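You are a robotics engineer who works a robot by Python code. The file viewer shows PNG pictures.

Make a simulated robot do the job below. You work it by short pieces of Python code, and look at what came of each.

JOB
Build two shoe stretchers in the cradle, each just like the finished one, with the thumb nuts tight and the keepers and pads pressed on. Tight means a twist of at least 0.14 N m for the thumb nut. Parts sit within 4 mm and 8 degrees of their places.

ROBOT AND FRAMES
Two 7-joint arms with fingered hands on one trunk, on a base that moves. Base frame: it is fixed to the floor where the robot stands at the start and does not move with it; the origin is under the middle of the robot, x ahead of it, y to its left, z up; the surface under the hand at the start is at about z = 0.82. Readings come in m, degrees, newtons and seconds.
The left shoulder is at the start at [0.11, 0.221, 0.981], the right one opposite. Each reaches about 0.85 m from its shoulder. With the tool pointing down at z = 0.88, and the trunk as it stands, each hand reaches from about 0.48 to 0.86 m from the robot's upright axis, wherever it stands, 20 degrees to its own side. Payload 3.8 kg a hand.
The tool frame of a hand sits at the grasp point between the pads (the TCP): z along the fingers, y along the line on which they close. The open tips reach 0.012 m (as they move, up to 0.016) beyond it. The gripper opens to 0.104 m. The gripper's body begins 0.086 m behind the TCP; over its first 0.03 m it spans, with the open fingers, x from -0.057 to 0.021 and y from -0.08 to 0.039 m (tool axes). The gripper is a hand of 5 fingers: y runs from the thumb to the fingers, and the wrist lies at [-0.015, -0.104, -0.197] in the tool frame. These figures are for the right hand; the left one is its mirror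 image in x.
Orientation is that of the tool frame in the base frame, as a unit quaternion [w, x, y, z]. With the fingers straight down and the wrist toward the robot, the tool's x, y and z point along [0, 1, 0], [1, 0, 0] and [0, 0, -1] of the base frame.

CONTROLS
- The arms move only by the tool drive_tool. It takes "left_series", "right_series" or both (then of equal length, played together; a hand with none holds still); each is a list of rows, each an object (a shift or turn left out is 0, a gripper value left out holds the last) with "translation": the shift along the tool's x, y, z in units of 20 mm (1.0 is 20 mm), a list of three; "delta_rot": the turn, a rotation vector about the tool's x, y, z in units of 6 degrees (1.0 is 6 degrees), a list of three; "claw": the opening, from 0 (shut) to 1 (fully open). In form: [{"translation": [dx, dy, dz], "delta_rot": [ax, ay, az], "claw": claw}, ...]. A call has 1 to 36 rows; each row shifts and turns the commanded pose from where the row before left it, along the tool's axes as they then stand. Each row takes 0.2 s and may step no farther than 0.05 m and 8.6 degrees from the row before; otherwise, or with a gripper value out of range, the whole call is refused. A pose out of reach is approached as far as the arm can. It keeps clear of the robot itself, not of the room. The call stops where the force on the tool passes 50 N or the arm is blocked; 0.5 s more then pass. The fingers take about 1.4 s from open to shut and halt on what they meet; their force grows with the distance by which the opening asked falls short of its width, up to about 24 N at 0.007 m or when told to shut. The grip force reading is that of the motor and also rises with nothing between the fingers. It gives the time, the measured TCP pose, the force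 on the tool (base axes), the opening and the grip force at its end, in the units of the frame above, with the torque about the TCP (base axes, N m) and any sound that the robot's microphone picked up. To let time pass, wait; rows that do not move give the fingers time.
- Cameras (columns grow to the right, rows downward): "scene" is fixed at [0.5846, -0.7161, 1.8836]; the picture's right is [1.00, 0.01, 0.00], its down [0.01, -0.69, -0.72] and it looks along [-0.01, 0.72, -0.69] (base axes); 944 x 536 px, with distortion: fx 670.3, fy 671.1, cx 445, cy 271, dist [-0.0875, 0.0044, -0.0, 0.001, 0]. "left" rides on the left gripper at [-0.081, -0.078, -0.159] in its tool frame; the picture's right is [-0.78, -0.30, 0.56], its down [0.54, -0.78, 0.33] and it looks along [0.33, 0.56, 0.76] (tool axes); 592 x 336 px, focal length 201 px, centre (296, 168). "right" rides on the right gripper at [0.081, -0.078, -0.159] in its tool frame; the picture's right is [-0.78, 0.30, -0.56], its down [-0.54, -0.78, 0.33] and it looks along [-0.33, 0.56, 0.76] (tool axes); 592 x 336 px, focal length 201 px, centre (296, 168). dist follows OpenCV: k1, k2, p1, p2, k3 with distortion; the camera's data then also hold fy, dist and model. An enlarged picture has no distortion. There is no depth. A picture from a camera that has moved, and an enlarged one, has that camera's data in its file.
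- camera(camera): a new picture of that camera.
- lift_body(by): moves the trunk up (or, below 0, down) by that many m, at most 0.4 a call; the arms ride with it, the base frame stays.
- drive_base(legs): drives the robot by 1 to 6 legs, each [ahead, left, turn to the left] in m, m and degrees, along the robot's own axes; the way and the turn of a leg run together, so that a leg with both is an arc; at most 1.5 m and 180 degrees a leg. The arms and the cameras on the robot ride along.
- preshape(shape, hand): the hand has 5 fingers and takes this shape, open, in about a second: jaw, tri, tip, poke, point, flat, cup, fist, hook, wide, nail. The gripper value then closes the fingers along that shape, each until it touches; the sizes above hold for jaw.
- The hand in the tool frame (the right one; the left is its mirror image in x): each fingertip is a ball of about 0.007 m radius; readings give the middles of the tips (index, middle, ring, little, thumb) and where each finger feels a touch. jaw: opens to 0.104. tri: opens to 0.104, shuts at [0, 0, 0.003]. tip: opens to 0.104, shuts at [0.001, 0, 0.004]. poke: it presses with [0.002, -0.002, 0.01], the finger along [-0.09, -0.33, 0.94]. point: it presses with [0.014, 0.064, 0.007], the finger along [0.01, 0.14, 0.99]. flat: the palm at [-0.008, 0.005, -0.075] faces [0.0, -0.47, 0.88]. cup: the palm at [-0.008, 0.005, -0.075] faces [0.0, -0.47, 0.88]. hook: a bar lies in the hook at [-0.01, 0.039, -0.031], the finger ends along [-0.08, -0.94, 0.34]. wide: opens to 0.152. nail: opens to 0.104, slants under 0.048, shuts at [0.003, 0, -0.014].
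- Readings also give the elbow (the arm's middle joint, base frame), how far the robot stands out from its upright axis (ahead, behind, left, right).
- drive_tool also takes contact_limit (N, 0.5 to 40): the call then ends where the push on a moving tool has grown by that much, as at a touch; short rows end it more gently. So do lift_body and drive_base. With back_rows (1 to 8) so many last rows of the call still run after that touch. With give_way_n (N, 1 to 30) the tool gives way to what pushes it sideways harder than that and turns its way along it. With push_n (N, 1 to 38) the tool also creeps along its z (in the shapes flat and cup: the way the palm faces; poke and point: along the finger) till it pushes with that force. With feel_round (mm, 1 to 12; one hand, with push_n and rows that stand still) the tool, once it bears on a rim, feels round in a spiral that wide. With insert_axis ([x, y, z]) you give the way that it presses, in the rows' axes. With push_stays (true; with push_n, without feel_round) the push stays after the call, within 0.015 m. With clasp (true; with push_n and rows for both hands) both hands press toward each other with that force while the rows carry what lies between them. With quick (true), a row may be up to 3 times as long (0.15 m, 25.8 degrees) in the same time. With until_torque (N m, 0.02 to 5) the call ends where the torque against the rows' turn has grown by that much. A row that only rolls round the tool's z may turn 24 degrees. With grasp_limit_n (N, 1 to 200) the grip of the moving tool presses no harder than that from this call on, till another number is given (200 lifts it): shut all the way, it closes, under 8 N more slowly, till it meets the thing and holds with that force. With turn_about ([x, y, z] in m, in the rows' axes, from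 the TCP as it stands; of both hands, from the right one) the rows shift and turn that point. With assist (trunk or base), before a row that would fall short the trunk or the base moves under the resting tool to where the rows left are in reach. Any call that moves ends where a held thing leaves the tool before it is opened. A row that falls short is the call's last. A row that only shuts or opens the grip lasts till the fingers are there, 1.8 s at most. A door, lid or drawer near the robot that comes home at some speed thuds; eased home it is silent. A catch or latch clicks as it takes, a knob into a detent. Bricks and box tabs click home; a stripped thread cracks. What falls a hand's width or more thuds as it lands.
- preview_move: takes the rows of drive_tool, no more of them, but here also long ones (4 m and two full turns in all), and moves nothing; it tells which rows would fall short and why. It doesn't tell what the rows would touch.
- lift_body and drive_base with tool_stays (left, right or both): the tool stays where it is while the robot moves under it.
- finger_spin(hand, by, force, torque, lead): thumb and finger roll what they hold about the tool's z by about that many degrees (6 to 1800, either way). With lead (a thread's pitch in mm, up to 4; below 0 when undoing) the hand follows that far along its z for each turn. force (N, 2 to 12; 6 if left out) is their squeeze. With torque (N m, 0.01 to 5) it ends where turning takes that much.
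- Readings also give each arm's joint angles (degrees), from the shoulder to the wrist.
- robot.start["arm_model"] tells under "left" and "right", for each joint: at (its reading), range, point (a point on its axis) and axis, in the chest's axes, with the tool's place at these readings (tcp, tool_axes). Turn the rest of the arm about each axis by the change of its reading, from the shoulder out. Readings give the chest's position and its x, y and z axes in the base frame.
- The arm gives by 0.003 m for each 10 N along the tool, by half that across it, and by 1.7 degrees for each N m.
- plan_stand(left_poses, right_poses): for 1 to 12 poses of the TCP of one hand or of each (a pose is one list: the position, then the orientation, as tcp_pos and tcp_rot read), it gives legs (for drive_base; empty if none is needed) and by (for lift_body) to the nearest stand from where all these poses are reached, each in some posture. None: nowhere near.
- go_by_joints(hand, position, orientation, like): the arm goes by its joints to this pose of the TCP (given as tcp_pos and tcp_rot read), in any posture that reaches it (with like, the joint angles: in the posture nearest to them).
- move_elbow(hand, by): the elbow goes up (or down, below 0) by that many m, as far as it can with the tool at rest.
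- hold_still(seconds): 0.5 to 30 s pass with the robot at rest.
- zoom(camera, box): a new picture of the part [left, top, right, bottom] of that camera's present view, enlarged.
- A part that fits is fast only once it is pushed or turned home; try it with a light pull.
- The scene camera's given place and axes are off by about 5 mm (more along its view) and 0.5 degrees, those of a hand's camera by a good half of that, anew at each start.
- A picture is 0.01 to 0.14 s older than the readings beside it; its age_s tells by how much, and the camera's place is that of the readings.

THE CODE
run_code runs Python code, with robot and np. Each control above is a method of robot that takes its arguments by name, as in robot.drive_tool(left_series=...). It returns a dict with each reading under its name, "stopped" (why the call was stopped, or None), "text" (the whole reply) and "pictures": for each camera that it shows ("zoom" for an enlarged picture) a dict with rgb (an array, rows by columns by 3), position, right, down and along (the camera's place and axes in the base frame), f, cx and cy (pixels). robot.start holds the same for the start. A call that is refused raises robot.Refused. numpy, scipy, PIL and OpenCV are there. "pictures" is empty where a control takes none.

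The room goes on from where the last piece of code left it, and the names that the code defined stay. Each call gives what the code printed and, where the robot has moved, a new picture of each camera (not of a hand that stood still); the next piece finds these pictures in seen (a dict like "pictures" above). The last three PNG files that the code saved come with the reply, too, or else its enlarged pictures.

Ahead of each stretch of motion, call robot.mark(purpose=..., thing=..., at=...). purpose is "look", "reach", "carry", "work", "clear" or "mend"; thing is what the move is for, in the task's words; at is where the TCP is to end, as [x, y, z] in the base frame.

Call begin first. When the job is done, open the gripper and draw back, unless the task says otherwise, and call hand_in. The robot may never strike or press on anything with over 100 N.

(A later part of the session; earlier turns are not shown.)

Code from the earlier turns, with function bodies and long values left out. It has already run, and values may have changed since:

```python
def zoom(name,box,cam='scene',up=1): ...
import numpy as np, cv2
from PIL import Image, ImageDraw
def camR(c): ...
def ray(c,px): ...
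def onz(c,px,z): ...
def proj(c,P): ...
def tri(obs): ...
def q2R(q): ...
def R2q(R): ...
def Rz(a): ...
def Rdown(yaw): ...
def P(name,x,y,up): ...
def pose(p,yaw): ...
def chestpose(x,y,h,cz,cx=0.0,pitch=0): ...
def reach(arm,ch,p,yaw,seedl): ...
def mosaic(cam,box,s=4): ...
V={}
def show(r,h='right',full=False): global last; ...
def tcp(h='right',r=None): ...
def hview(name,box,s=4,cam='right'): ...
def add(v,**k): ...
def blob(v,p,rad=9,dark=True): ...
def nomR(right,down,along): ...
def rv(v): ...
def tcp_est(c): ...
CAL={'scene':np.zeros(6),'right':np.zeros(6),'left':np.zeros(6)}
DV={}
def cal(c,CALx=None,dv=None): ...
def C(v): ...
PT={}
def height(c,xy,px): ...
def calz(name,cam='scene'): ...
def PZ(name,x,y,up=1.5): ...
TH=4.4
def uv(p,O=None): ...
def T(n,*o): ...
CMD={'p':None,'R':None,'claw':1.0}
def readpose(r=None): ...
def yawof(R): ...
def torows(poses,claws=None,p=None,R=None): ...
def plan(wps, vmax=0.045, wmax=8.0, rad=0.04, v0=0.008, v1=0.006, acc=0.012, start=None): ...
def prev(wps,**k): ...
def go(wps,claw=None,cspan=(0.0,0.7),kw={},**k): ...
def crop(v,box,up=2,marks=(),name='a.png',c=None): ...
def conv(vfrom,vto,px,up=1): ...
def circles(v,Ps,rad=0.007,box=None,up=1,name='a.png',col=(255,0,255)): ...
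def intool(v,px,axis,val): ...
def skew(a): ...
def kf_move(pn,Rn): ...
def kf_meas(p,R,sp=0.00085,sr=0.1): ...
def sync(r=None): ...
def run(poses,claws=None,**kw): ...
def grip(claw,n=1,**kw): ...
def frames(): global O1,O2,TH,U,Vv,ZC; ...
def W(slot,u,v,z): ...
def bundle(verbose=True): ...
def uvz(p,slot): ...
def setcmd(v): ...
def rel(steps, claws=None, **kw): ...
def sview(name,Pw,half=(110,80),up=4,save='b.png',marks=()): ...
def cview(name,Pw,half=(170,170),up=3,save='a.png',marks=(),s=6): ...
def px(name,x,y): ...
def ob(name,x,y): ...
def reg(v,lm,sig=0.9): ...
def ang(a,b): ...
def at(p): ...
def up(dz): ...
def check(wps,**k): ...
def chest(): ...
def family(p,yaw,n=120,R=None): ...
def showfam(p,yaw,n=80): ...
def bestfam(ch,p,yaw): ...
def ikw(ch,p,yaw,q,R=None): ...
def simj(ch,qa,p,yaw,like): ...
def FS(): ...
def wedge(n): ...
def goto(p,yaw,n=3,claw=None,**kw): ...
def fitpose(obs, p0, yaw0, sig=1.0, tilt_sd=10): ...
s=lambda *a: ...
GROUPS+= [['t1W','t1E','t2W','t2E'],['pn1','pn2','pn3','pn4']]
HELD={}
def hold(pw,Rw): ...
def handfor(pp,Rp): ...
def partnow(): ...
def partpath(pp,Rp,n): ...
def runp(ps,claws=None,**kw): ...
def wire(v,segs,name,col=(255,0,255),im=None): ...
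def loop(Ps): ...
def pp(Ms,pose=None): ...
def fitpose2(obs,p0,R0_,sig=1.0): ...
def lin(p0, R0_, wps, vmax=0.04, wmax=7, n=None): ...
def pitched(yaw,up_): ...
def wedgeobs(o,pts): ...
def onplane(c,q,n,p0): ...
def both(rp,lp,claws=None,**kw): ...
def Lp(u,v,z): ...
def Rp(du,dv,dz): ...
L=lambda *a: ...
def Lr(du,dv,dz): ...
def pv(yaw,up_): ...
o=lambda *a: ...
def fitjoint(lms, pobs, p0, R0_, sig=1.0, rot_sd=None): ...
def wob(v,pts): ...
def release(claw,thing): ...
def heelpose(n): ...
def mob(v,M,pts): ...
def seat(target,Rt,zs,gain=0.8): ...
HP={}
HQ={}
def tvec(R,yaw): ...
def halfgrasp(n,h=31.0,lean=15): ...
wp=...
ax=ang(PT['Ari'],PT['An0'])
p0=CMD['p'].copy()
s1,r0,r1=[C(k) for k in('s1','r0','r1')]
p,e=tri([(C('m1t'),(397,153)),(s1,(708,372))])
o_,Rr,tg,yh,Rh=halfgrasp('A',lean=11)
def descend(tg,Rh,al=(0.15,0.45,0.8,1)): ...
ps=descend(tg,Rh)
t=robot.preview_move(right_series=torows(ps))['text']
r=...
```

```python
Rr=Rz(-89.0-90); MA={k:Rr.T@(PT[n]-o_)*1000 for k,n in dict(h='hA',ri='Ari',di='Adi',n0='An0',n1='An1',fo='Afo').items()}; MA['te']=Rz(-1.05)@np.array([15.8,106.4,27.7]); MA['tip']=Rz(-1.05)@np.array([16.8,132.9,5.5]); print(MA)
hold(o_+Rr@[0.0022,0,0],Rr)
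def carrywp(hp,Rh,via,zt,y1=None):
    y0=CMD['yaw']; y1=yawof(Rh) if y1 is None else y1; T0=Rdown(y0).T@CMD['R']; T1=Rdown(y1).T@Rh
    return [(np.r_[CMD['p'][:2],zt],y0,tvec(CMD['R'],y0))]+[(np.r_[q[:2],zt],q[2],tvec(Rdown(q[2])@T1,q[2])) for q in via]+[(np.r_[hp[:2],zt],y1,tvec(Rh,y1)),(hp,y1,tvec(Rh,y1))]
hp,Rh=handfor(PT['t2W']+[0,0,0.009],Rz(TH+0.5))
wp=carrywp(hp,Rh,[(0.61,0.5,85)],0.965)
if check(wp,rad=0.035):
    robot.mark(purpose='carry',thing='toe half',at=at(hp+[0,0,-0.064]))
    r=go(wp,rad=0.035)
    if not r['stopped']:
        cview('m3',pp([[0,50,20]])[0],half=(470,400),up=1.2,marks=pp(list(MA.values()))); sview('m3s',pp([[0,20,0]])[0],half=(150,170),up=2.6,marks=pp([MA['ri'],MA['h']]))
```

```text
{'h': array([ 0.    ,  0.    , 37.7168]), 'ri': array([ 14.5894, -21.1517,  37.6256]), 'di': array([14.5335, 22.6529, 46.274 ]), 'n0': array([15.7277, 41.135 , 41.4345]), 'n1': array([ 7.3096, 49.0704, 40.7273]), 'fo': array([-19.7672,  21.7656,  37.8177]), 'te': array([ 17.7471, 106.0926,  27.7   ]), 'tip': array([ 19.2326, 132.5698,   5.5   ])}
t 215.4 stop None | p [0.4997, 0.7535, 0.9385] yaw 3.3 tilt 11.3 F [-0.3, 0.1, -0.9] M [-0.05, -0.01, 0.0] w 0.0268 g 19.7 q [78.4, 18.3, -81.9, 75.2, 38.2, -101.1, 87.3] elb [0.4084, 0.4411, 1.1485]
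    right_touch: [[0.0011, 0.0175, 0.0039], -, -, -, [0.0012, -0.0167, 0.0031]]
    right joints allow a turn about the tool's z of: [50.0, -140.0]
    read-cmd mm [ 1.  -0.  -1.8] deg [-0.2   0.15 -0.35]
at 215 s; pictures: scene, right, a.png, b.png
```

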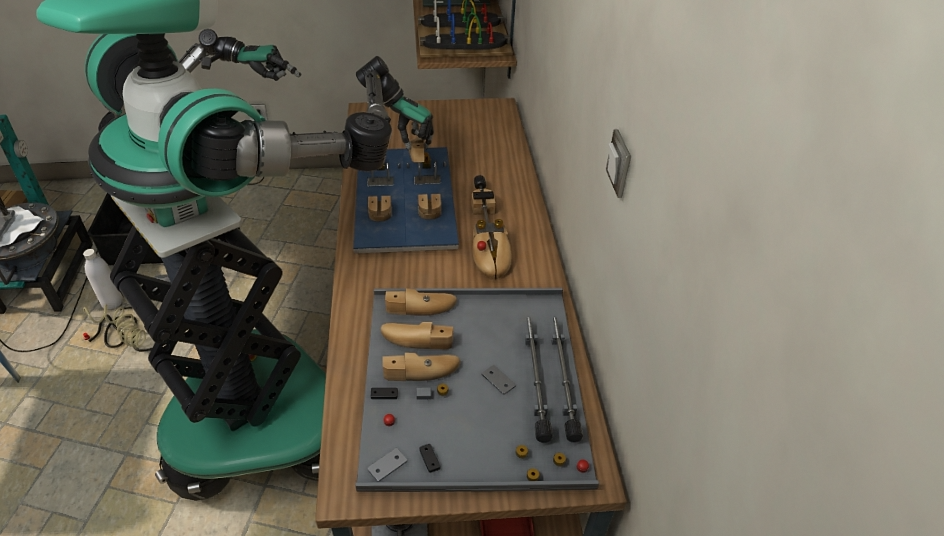

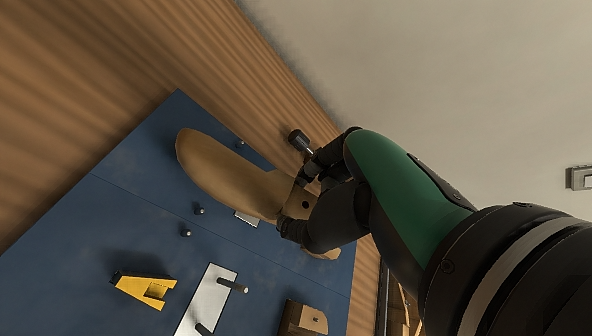

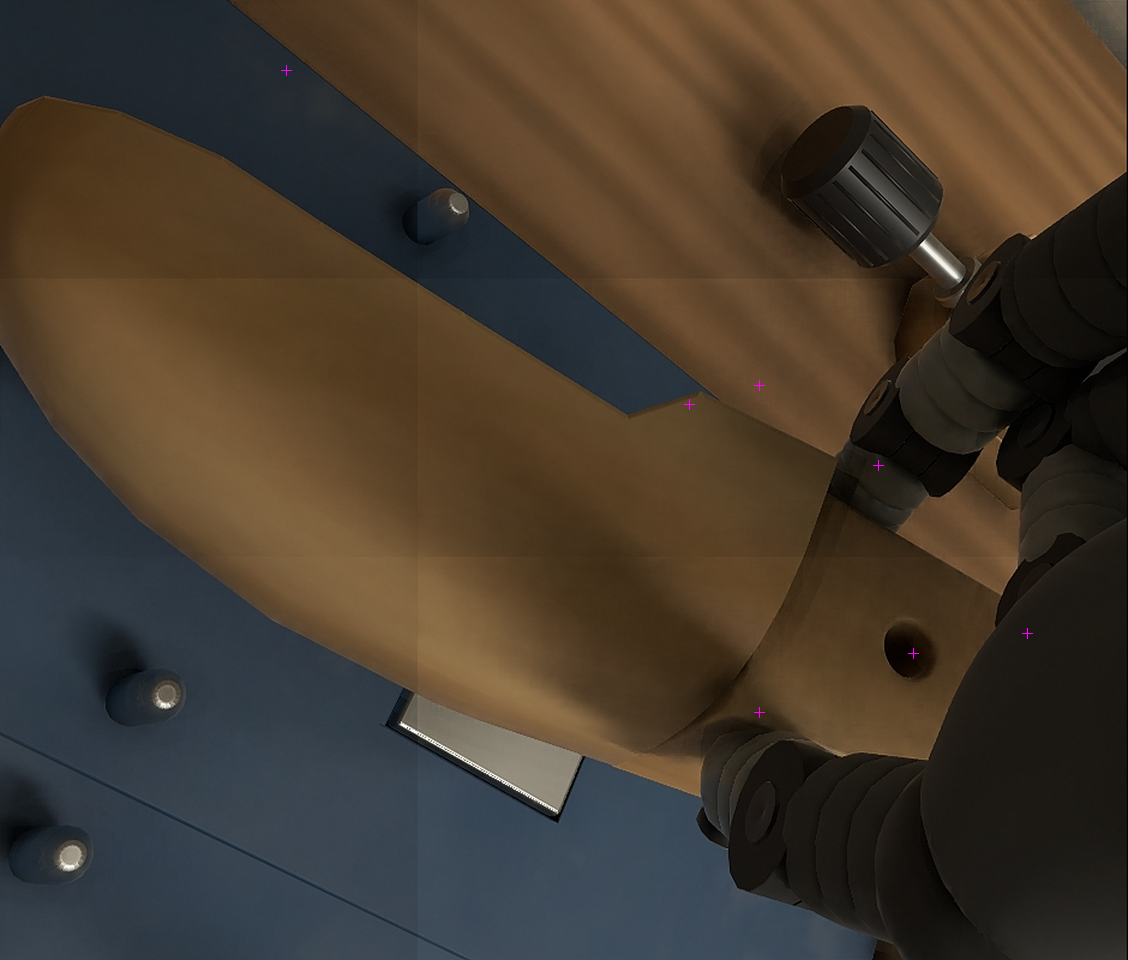

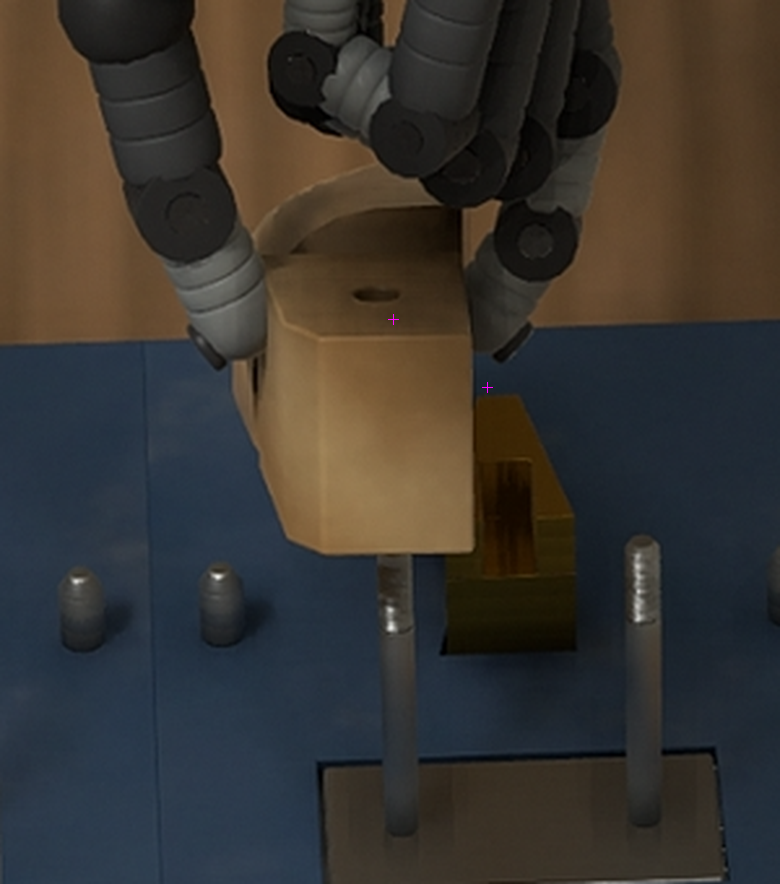

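```python
MA['rib']=np.array([14.6,-21.2,0])
pw,Rw=fitjoint([('m3','pn4',(457,203)),('m3','pn3',(167,693)),('m3','pn2',(69,856)),('m3','r2NW',(387,725)),('m3','r2SW',(559,823))],[('m3',MA[k],q) for k,q in dict(h=(909,650),di=(836,455),n0=(701,392),n1=(628,416),te=(223,157)).items()]+[('m3s',MA['h'],(377,294)),('m3s',MA['ri'],(473,334)),('m3s',MA['rib'],(473,552))],partnow()[0],Rz(TH)@rv([-0.3,0,0]))
print(uvz(pw,2),uvz(PT['t2W'],2),'tip',uvz(pp([MA['tip']],(pw,Rw))[0],2)); setcmd('m3'); hold(pw,Rw); print(HELD['t'],'pinch in part',Rw.T@(CMD['p']+CMD['R']@[0.001,0,0.0035]-pw))
hview('m3l',[320,100,440,180],6,'left'); crop('m3l',(0,0,*V['m3l']['rgb'].shape[1::-1]),1.3,marks=proj(C('m3l'),[PT[k] for k in('t1W','t1E','t2W','t2E','pn1')]),name='c.png')
```

```text
res [0.7 1.  1.  1.  1.3 1.2 1.6 2.1 2.5 0.4 0.8 1.1 0.6] sd [0.4 0.2 0.2] [0.3 0.5 0.2] dv [array([-0.6,  0. , -0.4])] rot [-14.6   1.   -0.6]
[-22.9  -6.7  68.8] [-20.8  -0.7  57.1] tip [ -2.6 122.7  40.4]
[-0.0121  0.0012  0.0328] pinch in part [-0.0015  0.0114  0.03  ]
at 215 s; pictures: c.png
```

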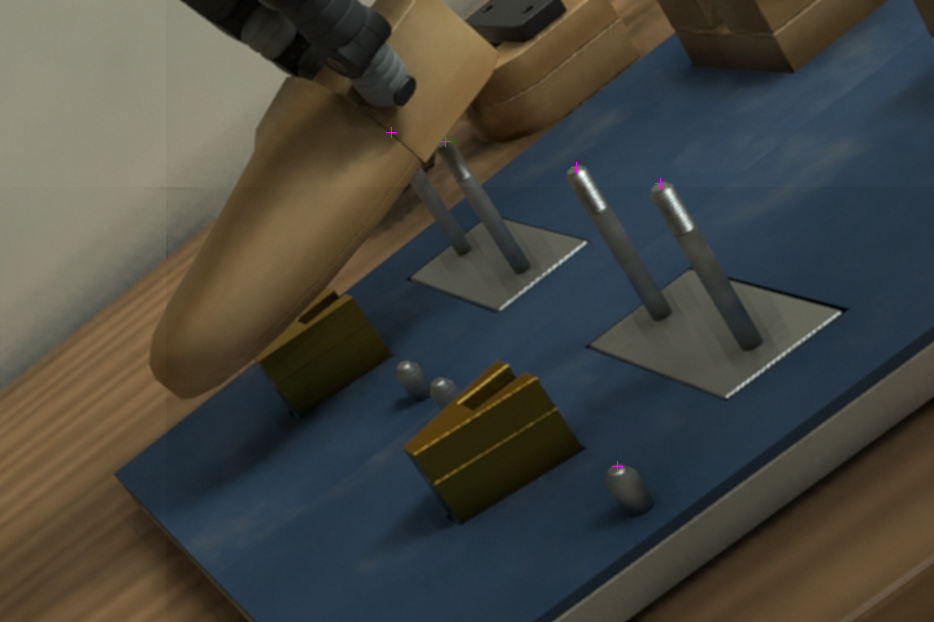

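```python
from PIL import Image
a=robot.camera(camera='scene')['pictures']['scene']['rgb']; Image.fromarray(a).resize((1888,1072),Image.LANCZOS).save('c.png')
pw,Rw=partnow()
cview('n0',PT['t2W']+[0,0.02,0.02],(330,260),2,'a.png',marks=list(pp([MA[k] for k in MA]))+[PT['t2W']])
sview('n0s',PT['t2W']+[0,0.02,0.02],(200,150),3,'b.png',marks=list(pp([MA[k] for k in MA]))+[PT['t2W']])
```

```text
at 215 s; pictures: c.png, a.png, b.png
```

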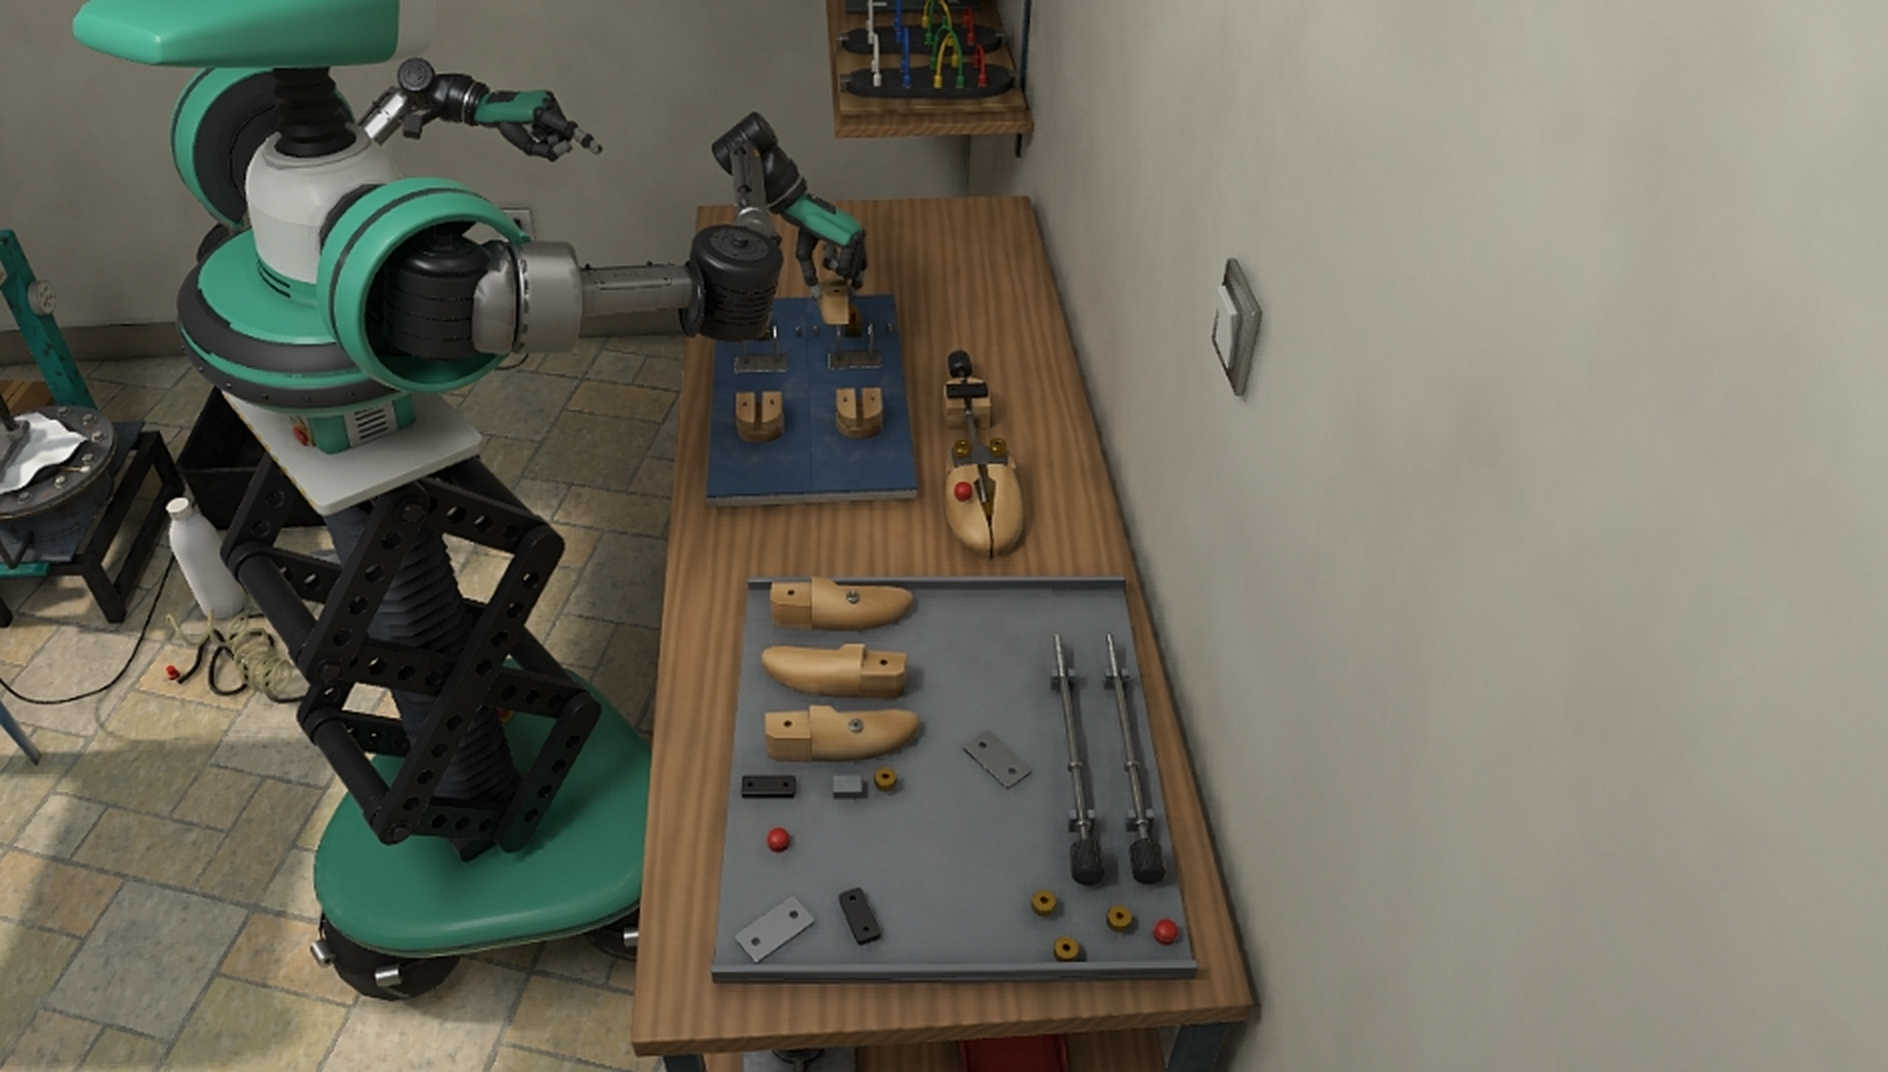

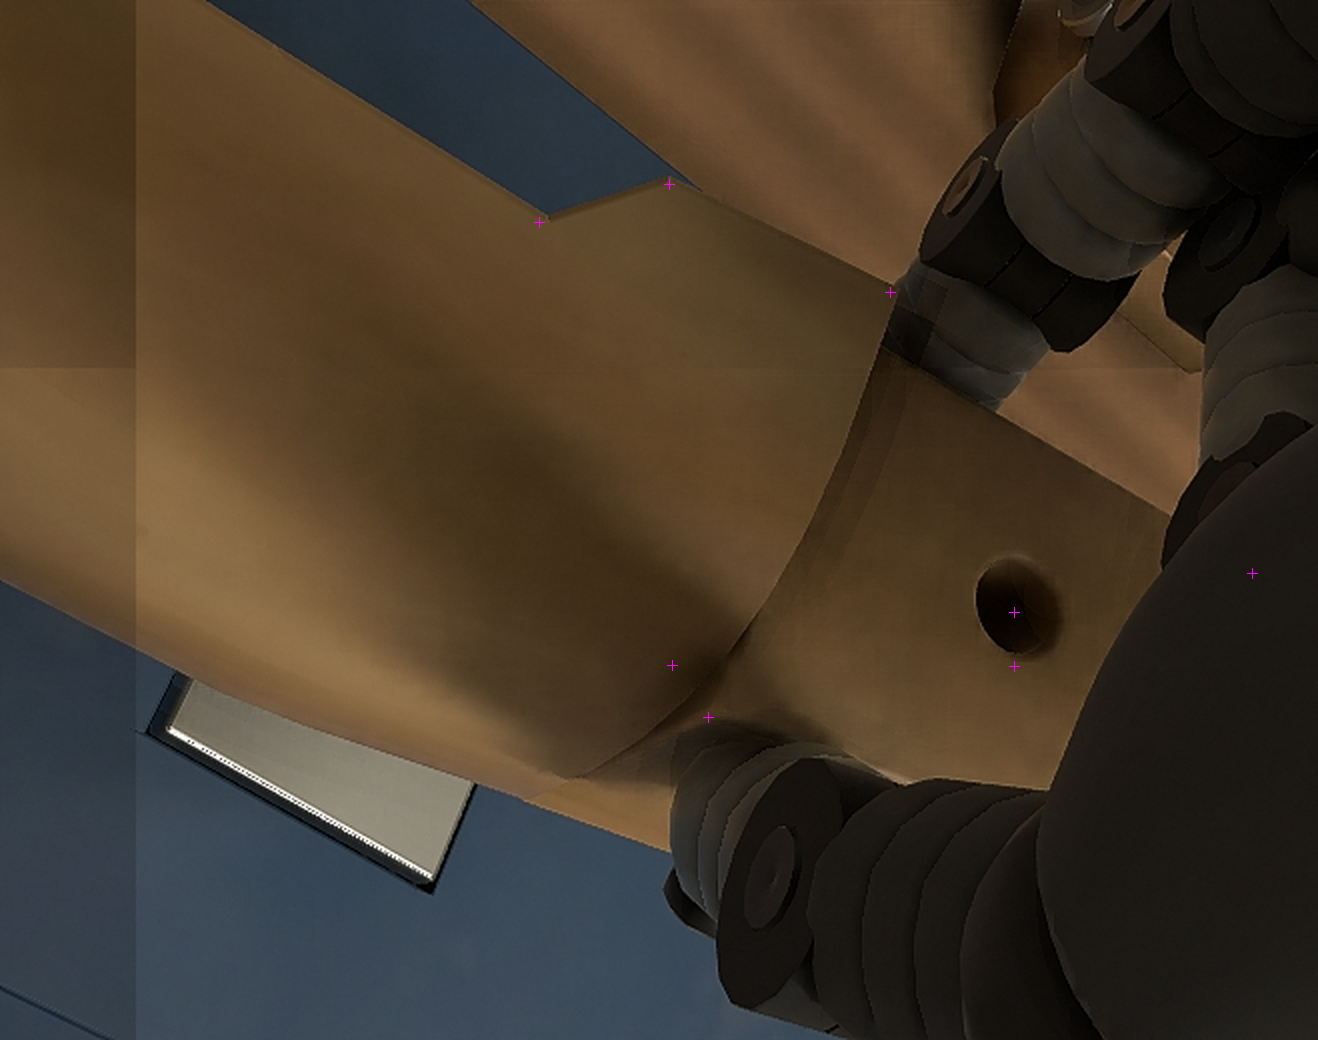

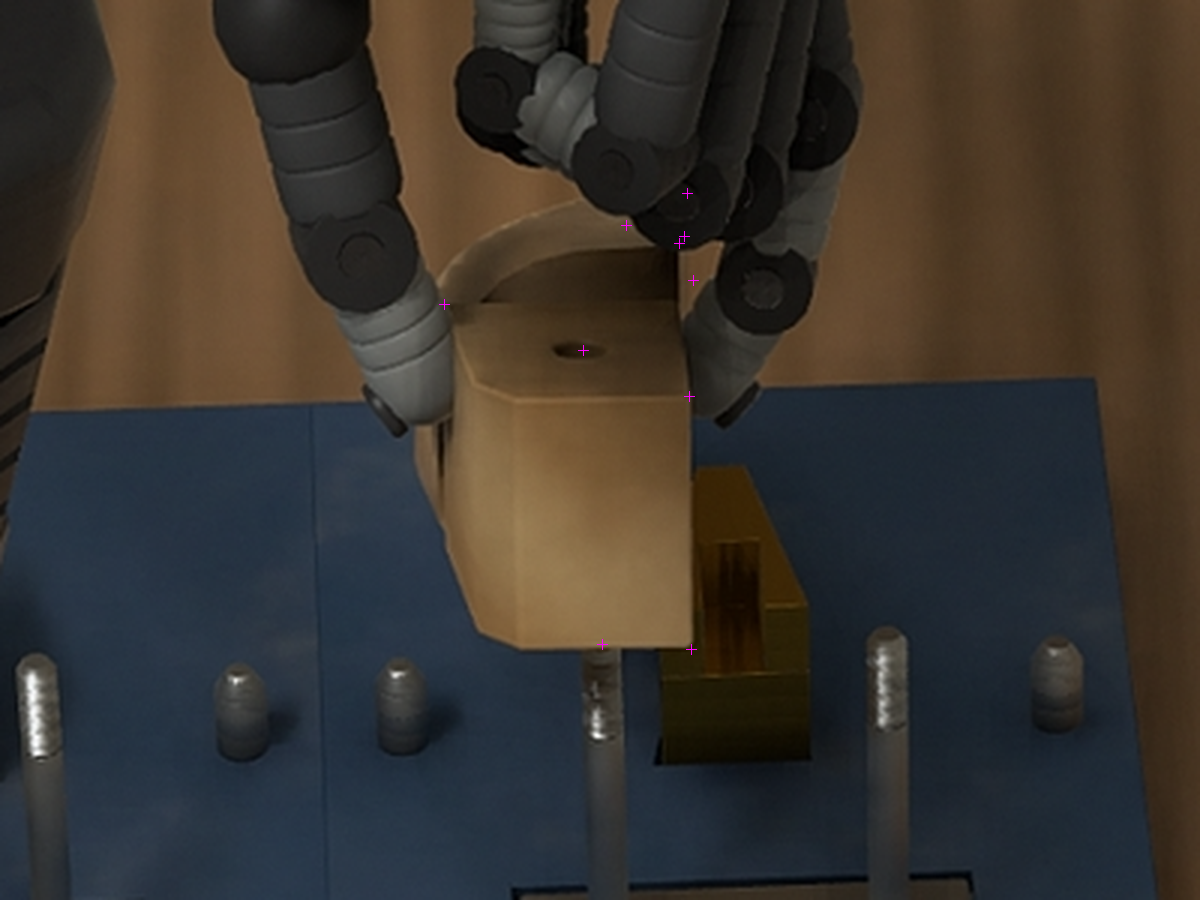

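```python
tgt=PT['t2W']+[0,0,0.0035]; Rt=Rz(TH+0.4)
ps=partpath(tgt,Rt,5)
print(robot.preview_move(right_series=torows(ps))['text'][:200])
robot.mark(purpose='carry',thing='plain toe half',at=at(handfor(np.r_[tgt[:2],ZC],Rt)[0]))
r=runp(ps)
cview('n1',PT['t2W']+[0,0.02,0.02],(330,260),2,'a.png',marks=list(pp([MA[k] for k in MA]))+[PT['t2W']])
sview('n1s',PT['t2W']+[0,0.02,0.02],(200,150),3,'b.png',marks=list(pp([MA[k] for k in MA]))+[PT['t2W']])
hview('n1l',[320,100,440,180],6,'left'); c=C('n1l'); x,y=proj(c,PT['t2W']+[0,0.03,0.0])[0]; V['n1l']['box']=(int(x-200),int(y-150),int(x+200),int(y+150)); V['n1l']['up']=3
crop('n1l',V['n1l']['box'],3,marks=proj(c,np.array(list(pp([MA[k] for k in MA]))+[PT['t2W']])),name='c.png')
```

```text
every row is in reach
right fingertips at the last pose, as now bent (base frame): [[0.52, 0.755, 0.931], [0.497, 0.739, 0.992], [0.497, 0.723, 0.999], [0.496, 0.71, 1.003], [0.478, 0.751, 0.931]]
t 216.8 stop None | p [0.4999, 0.7511, 0.9345] yaw 4.5 tilt 3.5 F [-0.1, 0.2, -0.8] M [-0.02, 0.01, 0.0] w 0.0267 g 20.2 q [73.5, 28.9, -78.6, 89.6, 34.2, -91.9, 96.3] elb [0.43, 0.3873, 1.1314]
    right_touch: [[0.0016, 0.0173, 0.004], -, -, -, [0.0009, -0.0175, 0.0026]]
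    right joints allow a turn about the tool's z of: [80.0, -160.0]
    read-cmd mm [-0.2  0.1  0.6] deg [0.11 0.06 0.2 ]
at 217 s; pictures: scene, right, a.png, b.png, c.png
```

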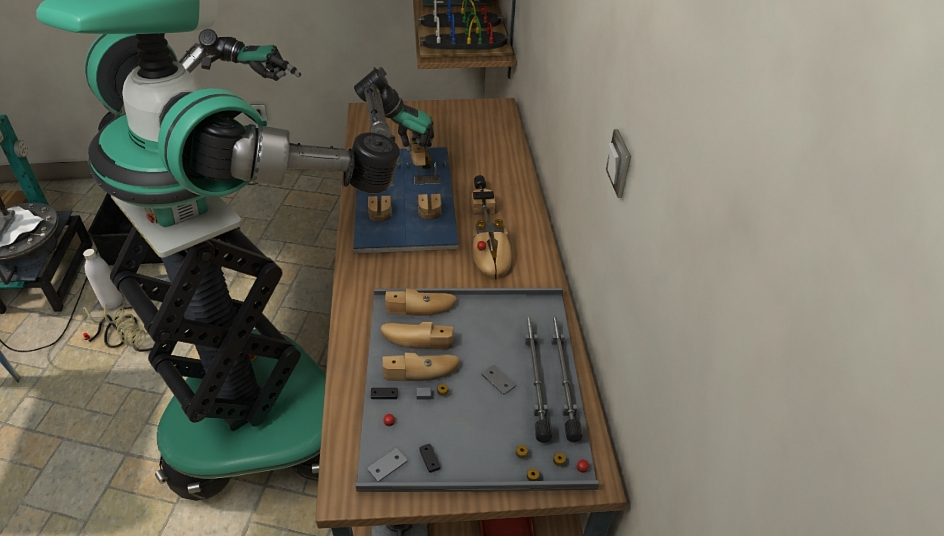

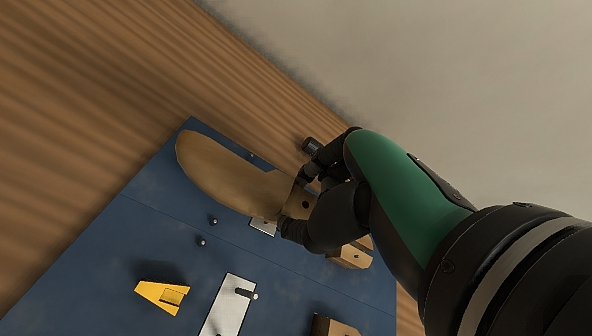

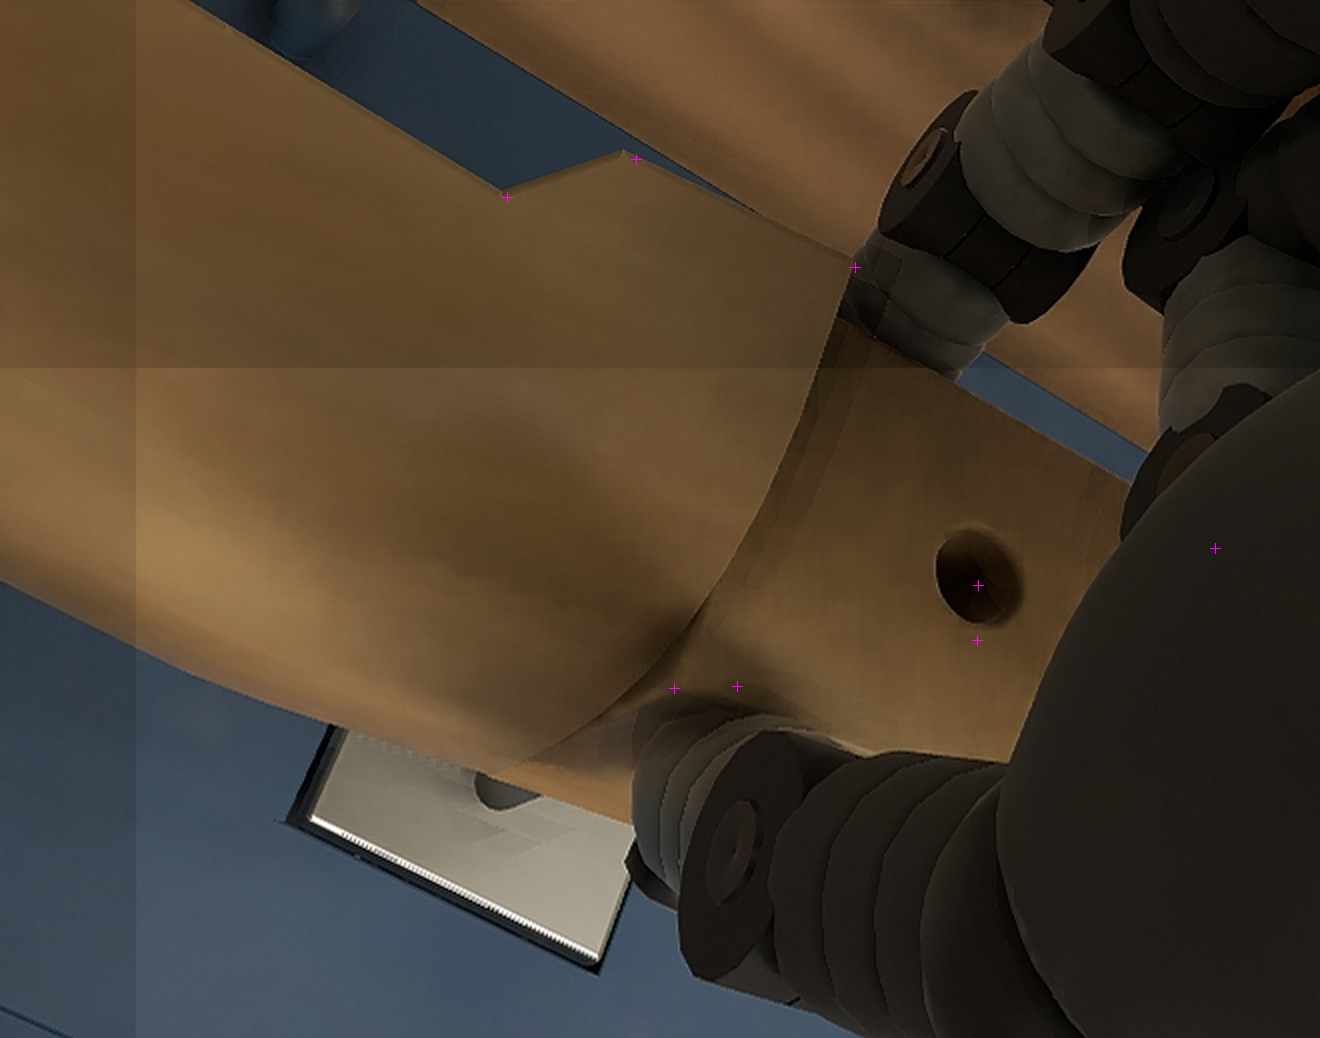

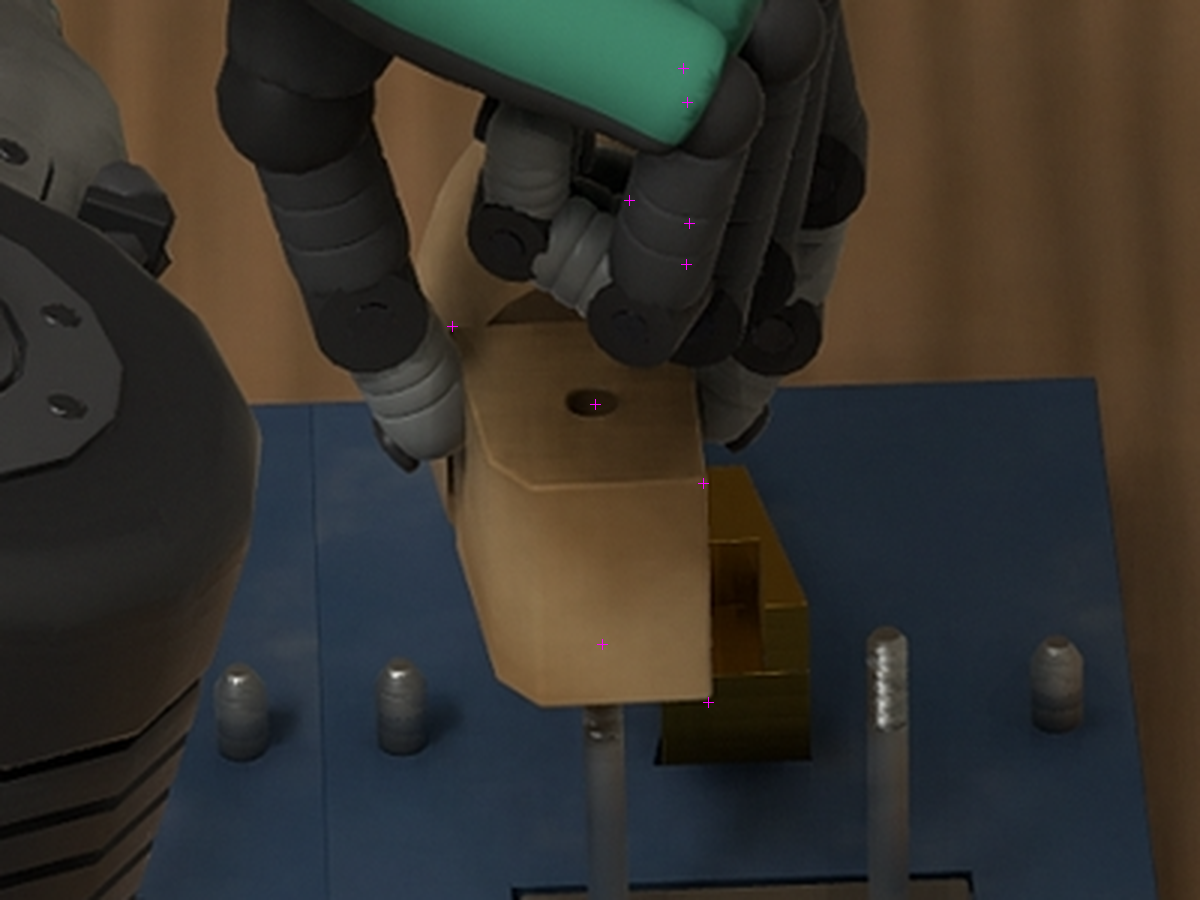

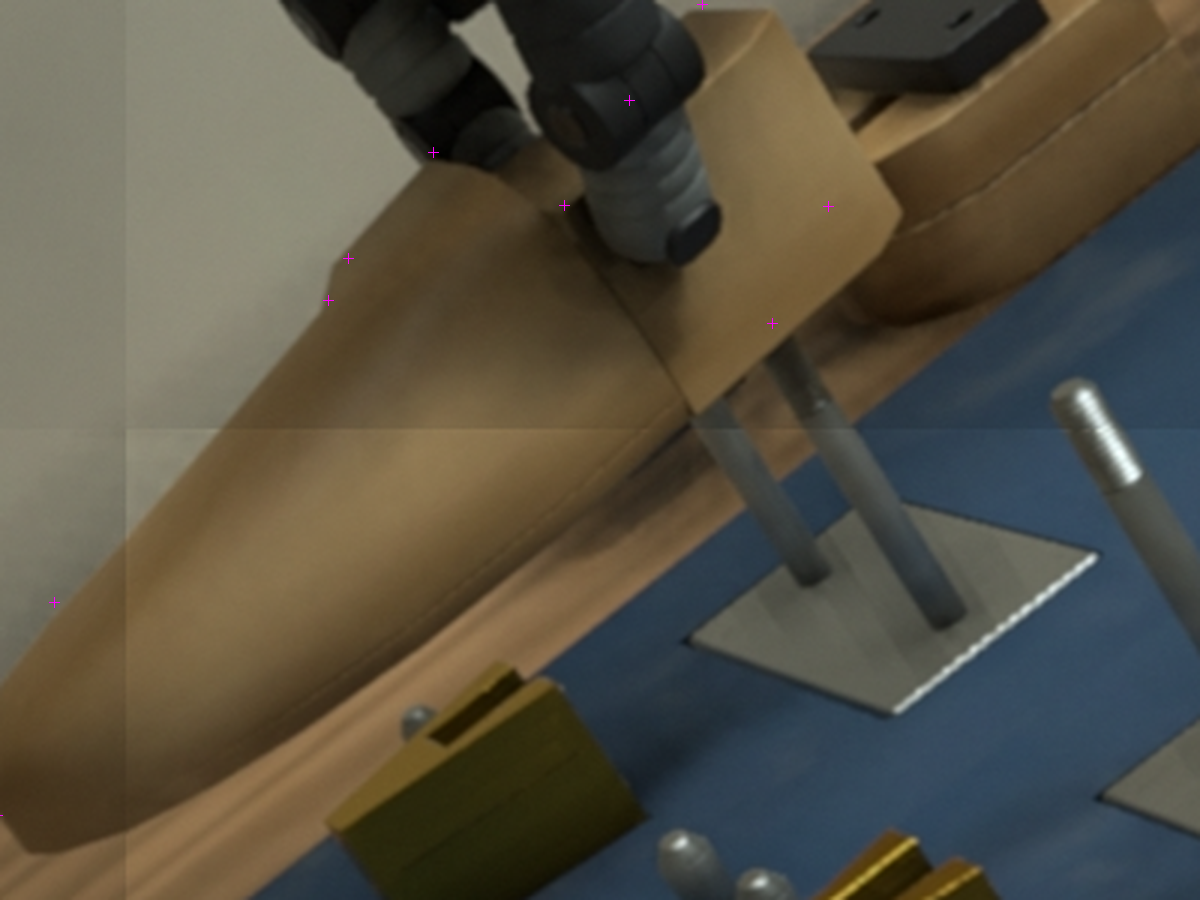

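```python
lms=[('n1','r2NW',(287,822)),('n1','r2SW',(599,974))]
pobs=[('n1',MA['h'],(980,576)),('n1',MA['di'],(853,260)),('n1',MA['n0'],(625,152)),('n1',MA['n1'],(503,192)),('n1s',MA['h'],(591,403)),('n1s',MA['ri'],(706,480)),('n1s',MA['rib'],(711,698))]
pw,Rw=fitjoint(lms,pobs,*partnow()); print(uvz(pw,2),uvz(PT['t2W'],2))
```

```text
res [0.2 0.2 0.8 0.9 2.5 1.4 1.4 0.2 0.5] sd [0.5 0.8 0.3] [1.  0.7 0.6] dv [array([-0.2, -0.3, -0.7])] rot [0.6 0.3 1.8]
[-21.    0.2  61. ] [-20.8  -0.7  57.1]
at 217 s; pictures: none, as the robot has not moved
```

```python
setcmd('n1'); hold(pw,Rw)
p0,R0_=partnow(); Rt=Rz(-0.9)@R0_; q=p0+(PT['t2W']-p0)*0.8
zs=ZC+np.array([59.5,56,51,44,36,28,20,13,8,4,1.5])/1000
r=runp([handfor(np.r_[q[:2],z],Rt) for z in zs],contact_limit=4.0)
print(uvz(partnow()[0],2))
sview('n2s',PT['t2W']+[0,0.02,-0.02],(200,150),3,'b.png',marks=list(pp([MA[k] for k in MA]))+[PT['t2W']])
def lview(name,Pw,half=(200,150),up=3,save='c.png',marks=()):
    c0=robot.camera(camera='left')['pictures']['left']; c0=cal(dict(c0,cam='left',tcp=tcp('left'))); x,y=proj(c0,Pw)[0]
    hview(name,[x-half[0]/6,y-half[1]/6,x+half[0]/6,y+half[1]/6],6,'left'); c=C(name); x,y=proj(c,Pw)[0]
    box=(int(x-half[0]),int(y-half[1]),int(x+half[0]),int(y+half[1])); V[name]['box']=box; V[name]['up']=up
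    return crop(name,box,up,marks=[proj(c,m)[0] for m in marks],name=save)
lview('n2l',PT['t2W']+[0,0.04,-0.03])
```

```text
t 219.8 stop None | p [0.5007, 0.7516, 0.8738] yaw 3.5 tilt 3.3 F [-1.5, 0.8, -0.7] M [-0.08, 0.02, 0.0] w 0.0268 g 19.9 q [68.4, 27.0, -80.5, 84.7, 29.6, -86.9, 98.9] elb [0.4191, 0.3913, 1.1073]
    right_touch: [[0.0013, 0.0171, 0.0045], -, -, -, [0.0019, -0.0167, 0.0031]]
    right joints allow a turn about the tool's z of: [70.0, -150.0]
    read-cmd mm [ 0.4  0.8 -1.2] deg [-0.21  0.01 -0.14]
[-20.8  -0.4   1.2]
at 220 s; pictures: scene, right, b.png, c.png
```

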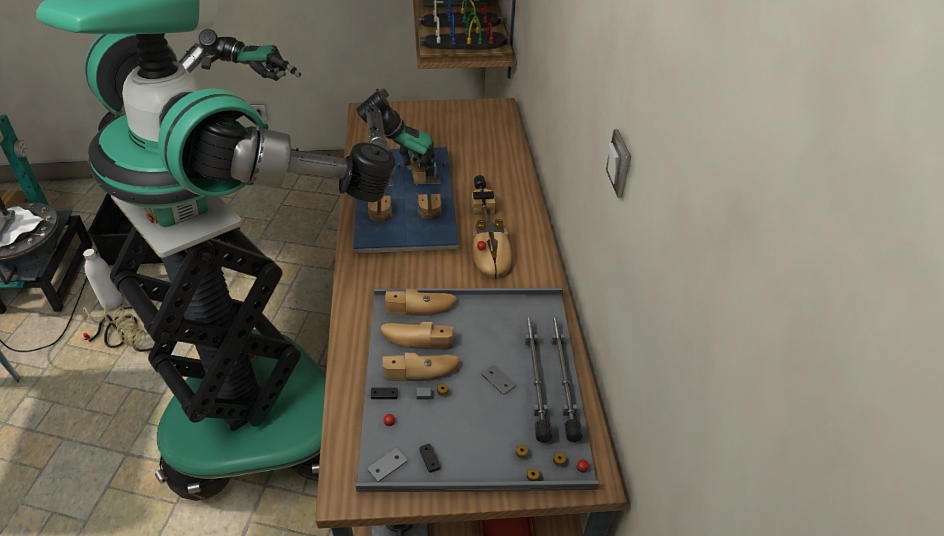

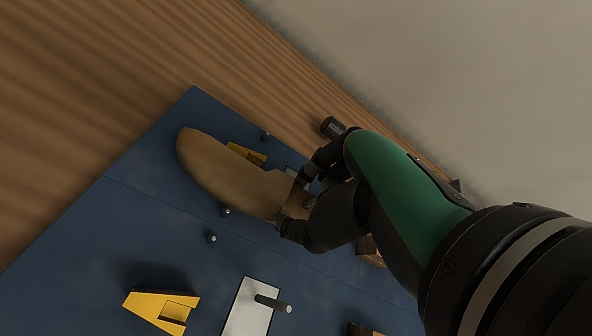

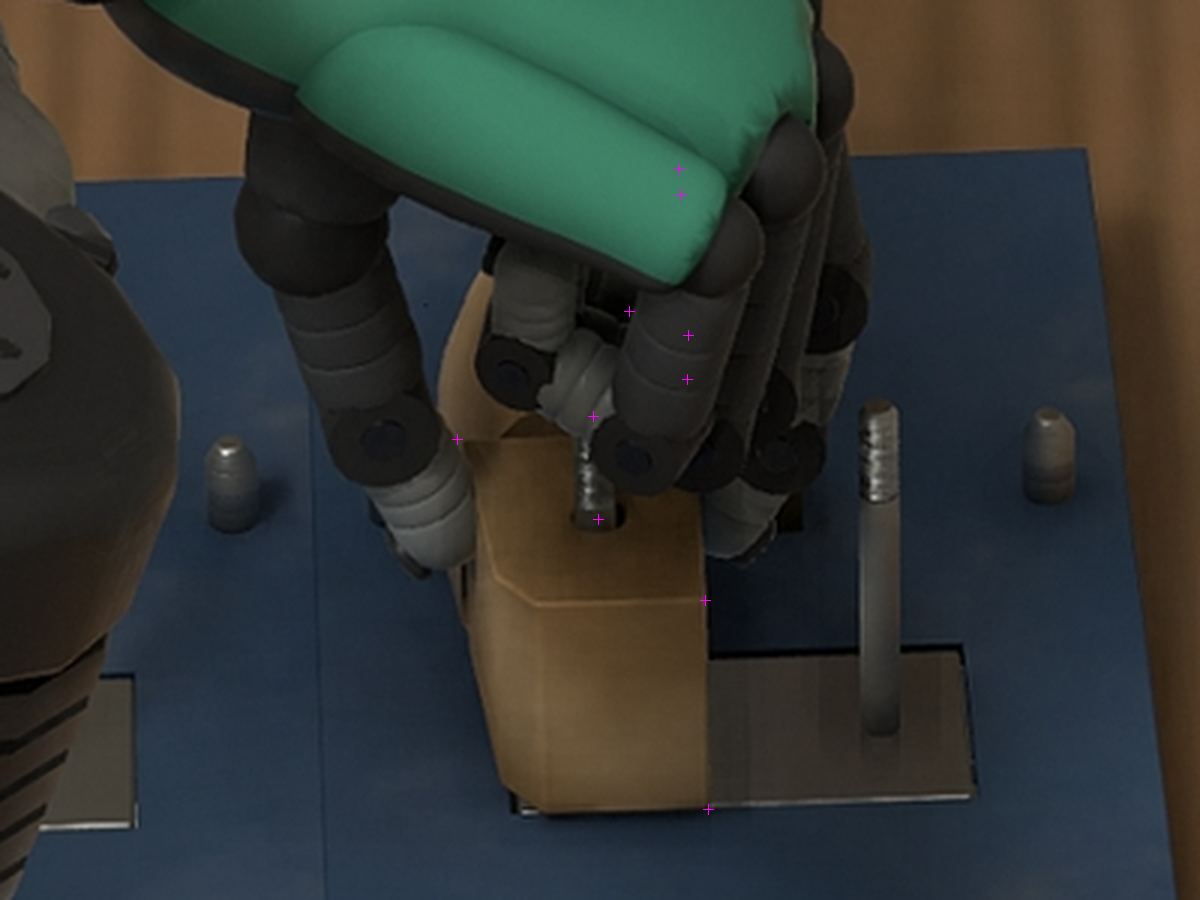

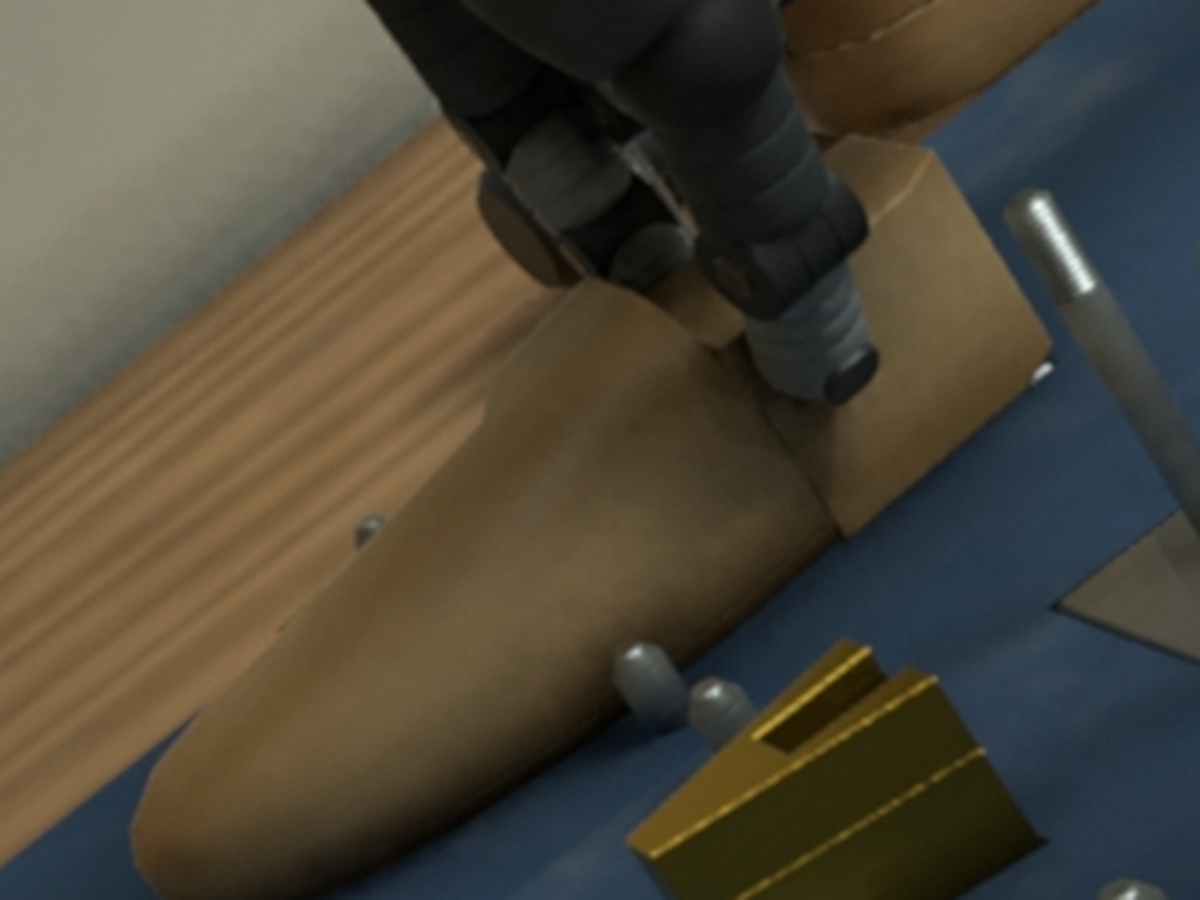

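```python
ok=release(0.40,'plain toe half')
o_,Rr,tg,yh,Rh=halfgrasp('B'); print(HQ,tg,yh)
hov=tg-Rh[:,2]*0.04
wp=[(CMD['p']+[0,0,0.065],CMD['yaw'],tvec(CMD['R'],CMD['yaw'])),(np.array([0.53,0.50,0.965]),35,tvec(Rdown(35)@rv([0,np.radians(-6),0]),35)),(np.r_[hov[:2]+[0,0.03],0.945],yh-4,tvec(Rz(-4)@Rh,yh-4)),(hov,yh,tvec(Rh,yh))]
if ok and check(wp):
    robot.mark(purpose='reach',thing='plain toe half',at=at(tg))
    r=go(wp,claw=0.46,cspan=(0.3,0.7))
    M_=np.array([MA[k] for k in MA])/1000
    cview('p0',o_+Rr@[0,0.02,0.03],(330,260),2,'a.png',marks=o_+M_@Rr.T)
    sview('p0s',o_+Rr@[0,0.03,0.03],(300,180),2,'b.png',marks=o_+M_@Rr.T)
```

```text
t 221.3 stop None | p [0.5013, 0.7502, 0.875] yaw 3.5 tilt 3.4 F [-0.2, -0.4, 0.0] M [0.02, 0.0, 0.0] w 0.0415 g 0.1 q [69.0, 27.2, -81.5, 84.8, 30.2, -86.6, 99.5] elb [0.419, 0.3895, 1.1097]
    left_mean force: [0.03, -0.14, 0.0]
    right_mean force: [-0.12, -0.15, -0.24]
    right joints allow a turn about the tool's z of: [70.0, -150.0]
{'A': (array([0.6381, 0.2798, 0.8658]), -90.04697219506926), 'B': (array([0.5695, 0.1828, 0.8658]), 173.42494644288317), 'C': (array([0.4769, 0.1017, 0.8658]), 5.67233881742693), 'D': (array([0.469 , 0.2806, 0.8658]), 3.699187521880634)} [0.5565 0.1831 0.8625] 83.42494644288317
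t 225.3 stop None | p [0.5458, 0.185, 0.8997] yaw 83.2 tilt 15.3 F [0.0, -0.5, 0.0] M [-0.02, -0.05, -0.01] w 0.0467 g 0.1 q [88.4, 129.3, -108.8, 106.2, 127.4, -44.1, -93.5] elb [0.2023, 0.013, 1.2237]
    right joints allow a turn about the tool's z of: [80.0, -140.0]
    read-cmd mm [-0.5  0.7 -1.4] deg [ 0.07 -0.32 -0.24]
at 225 s; pictures: scene, right, a.png, b.png
```

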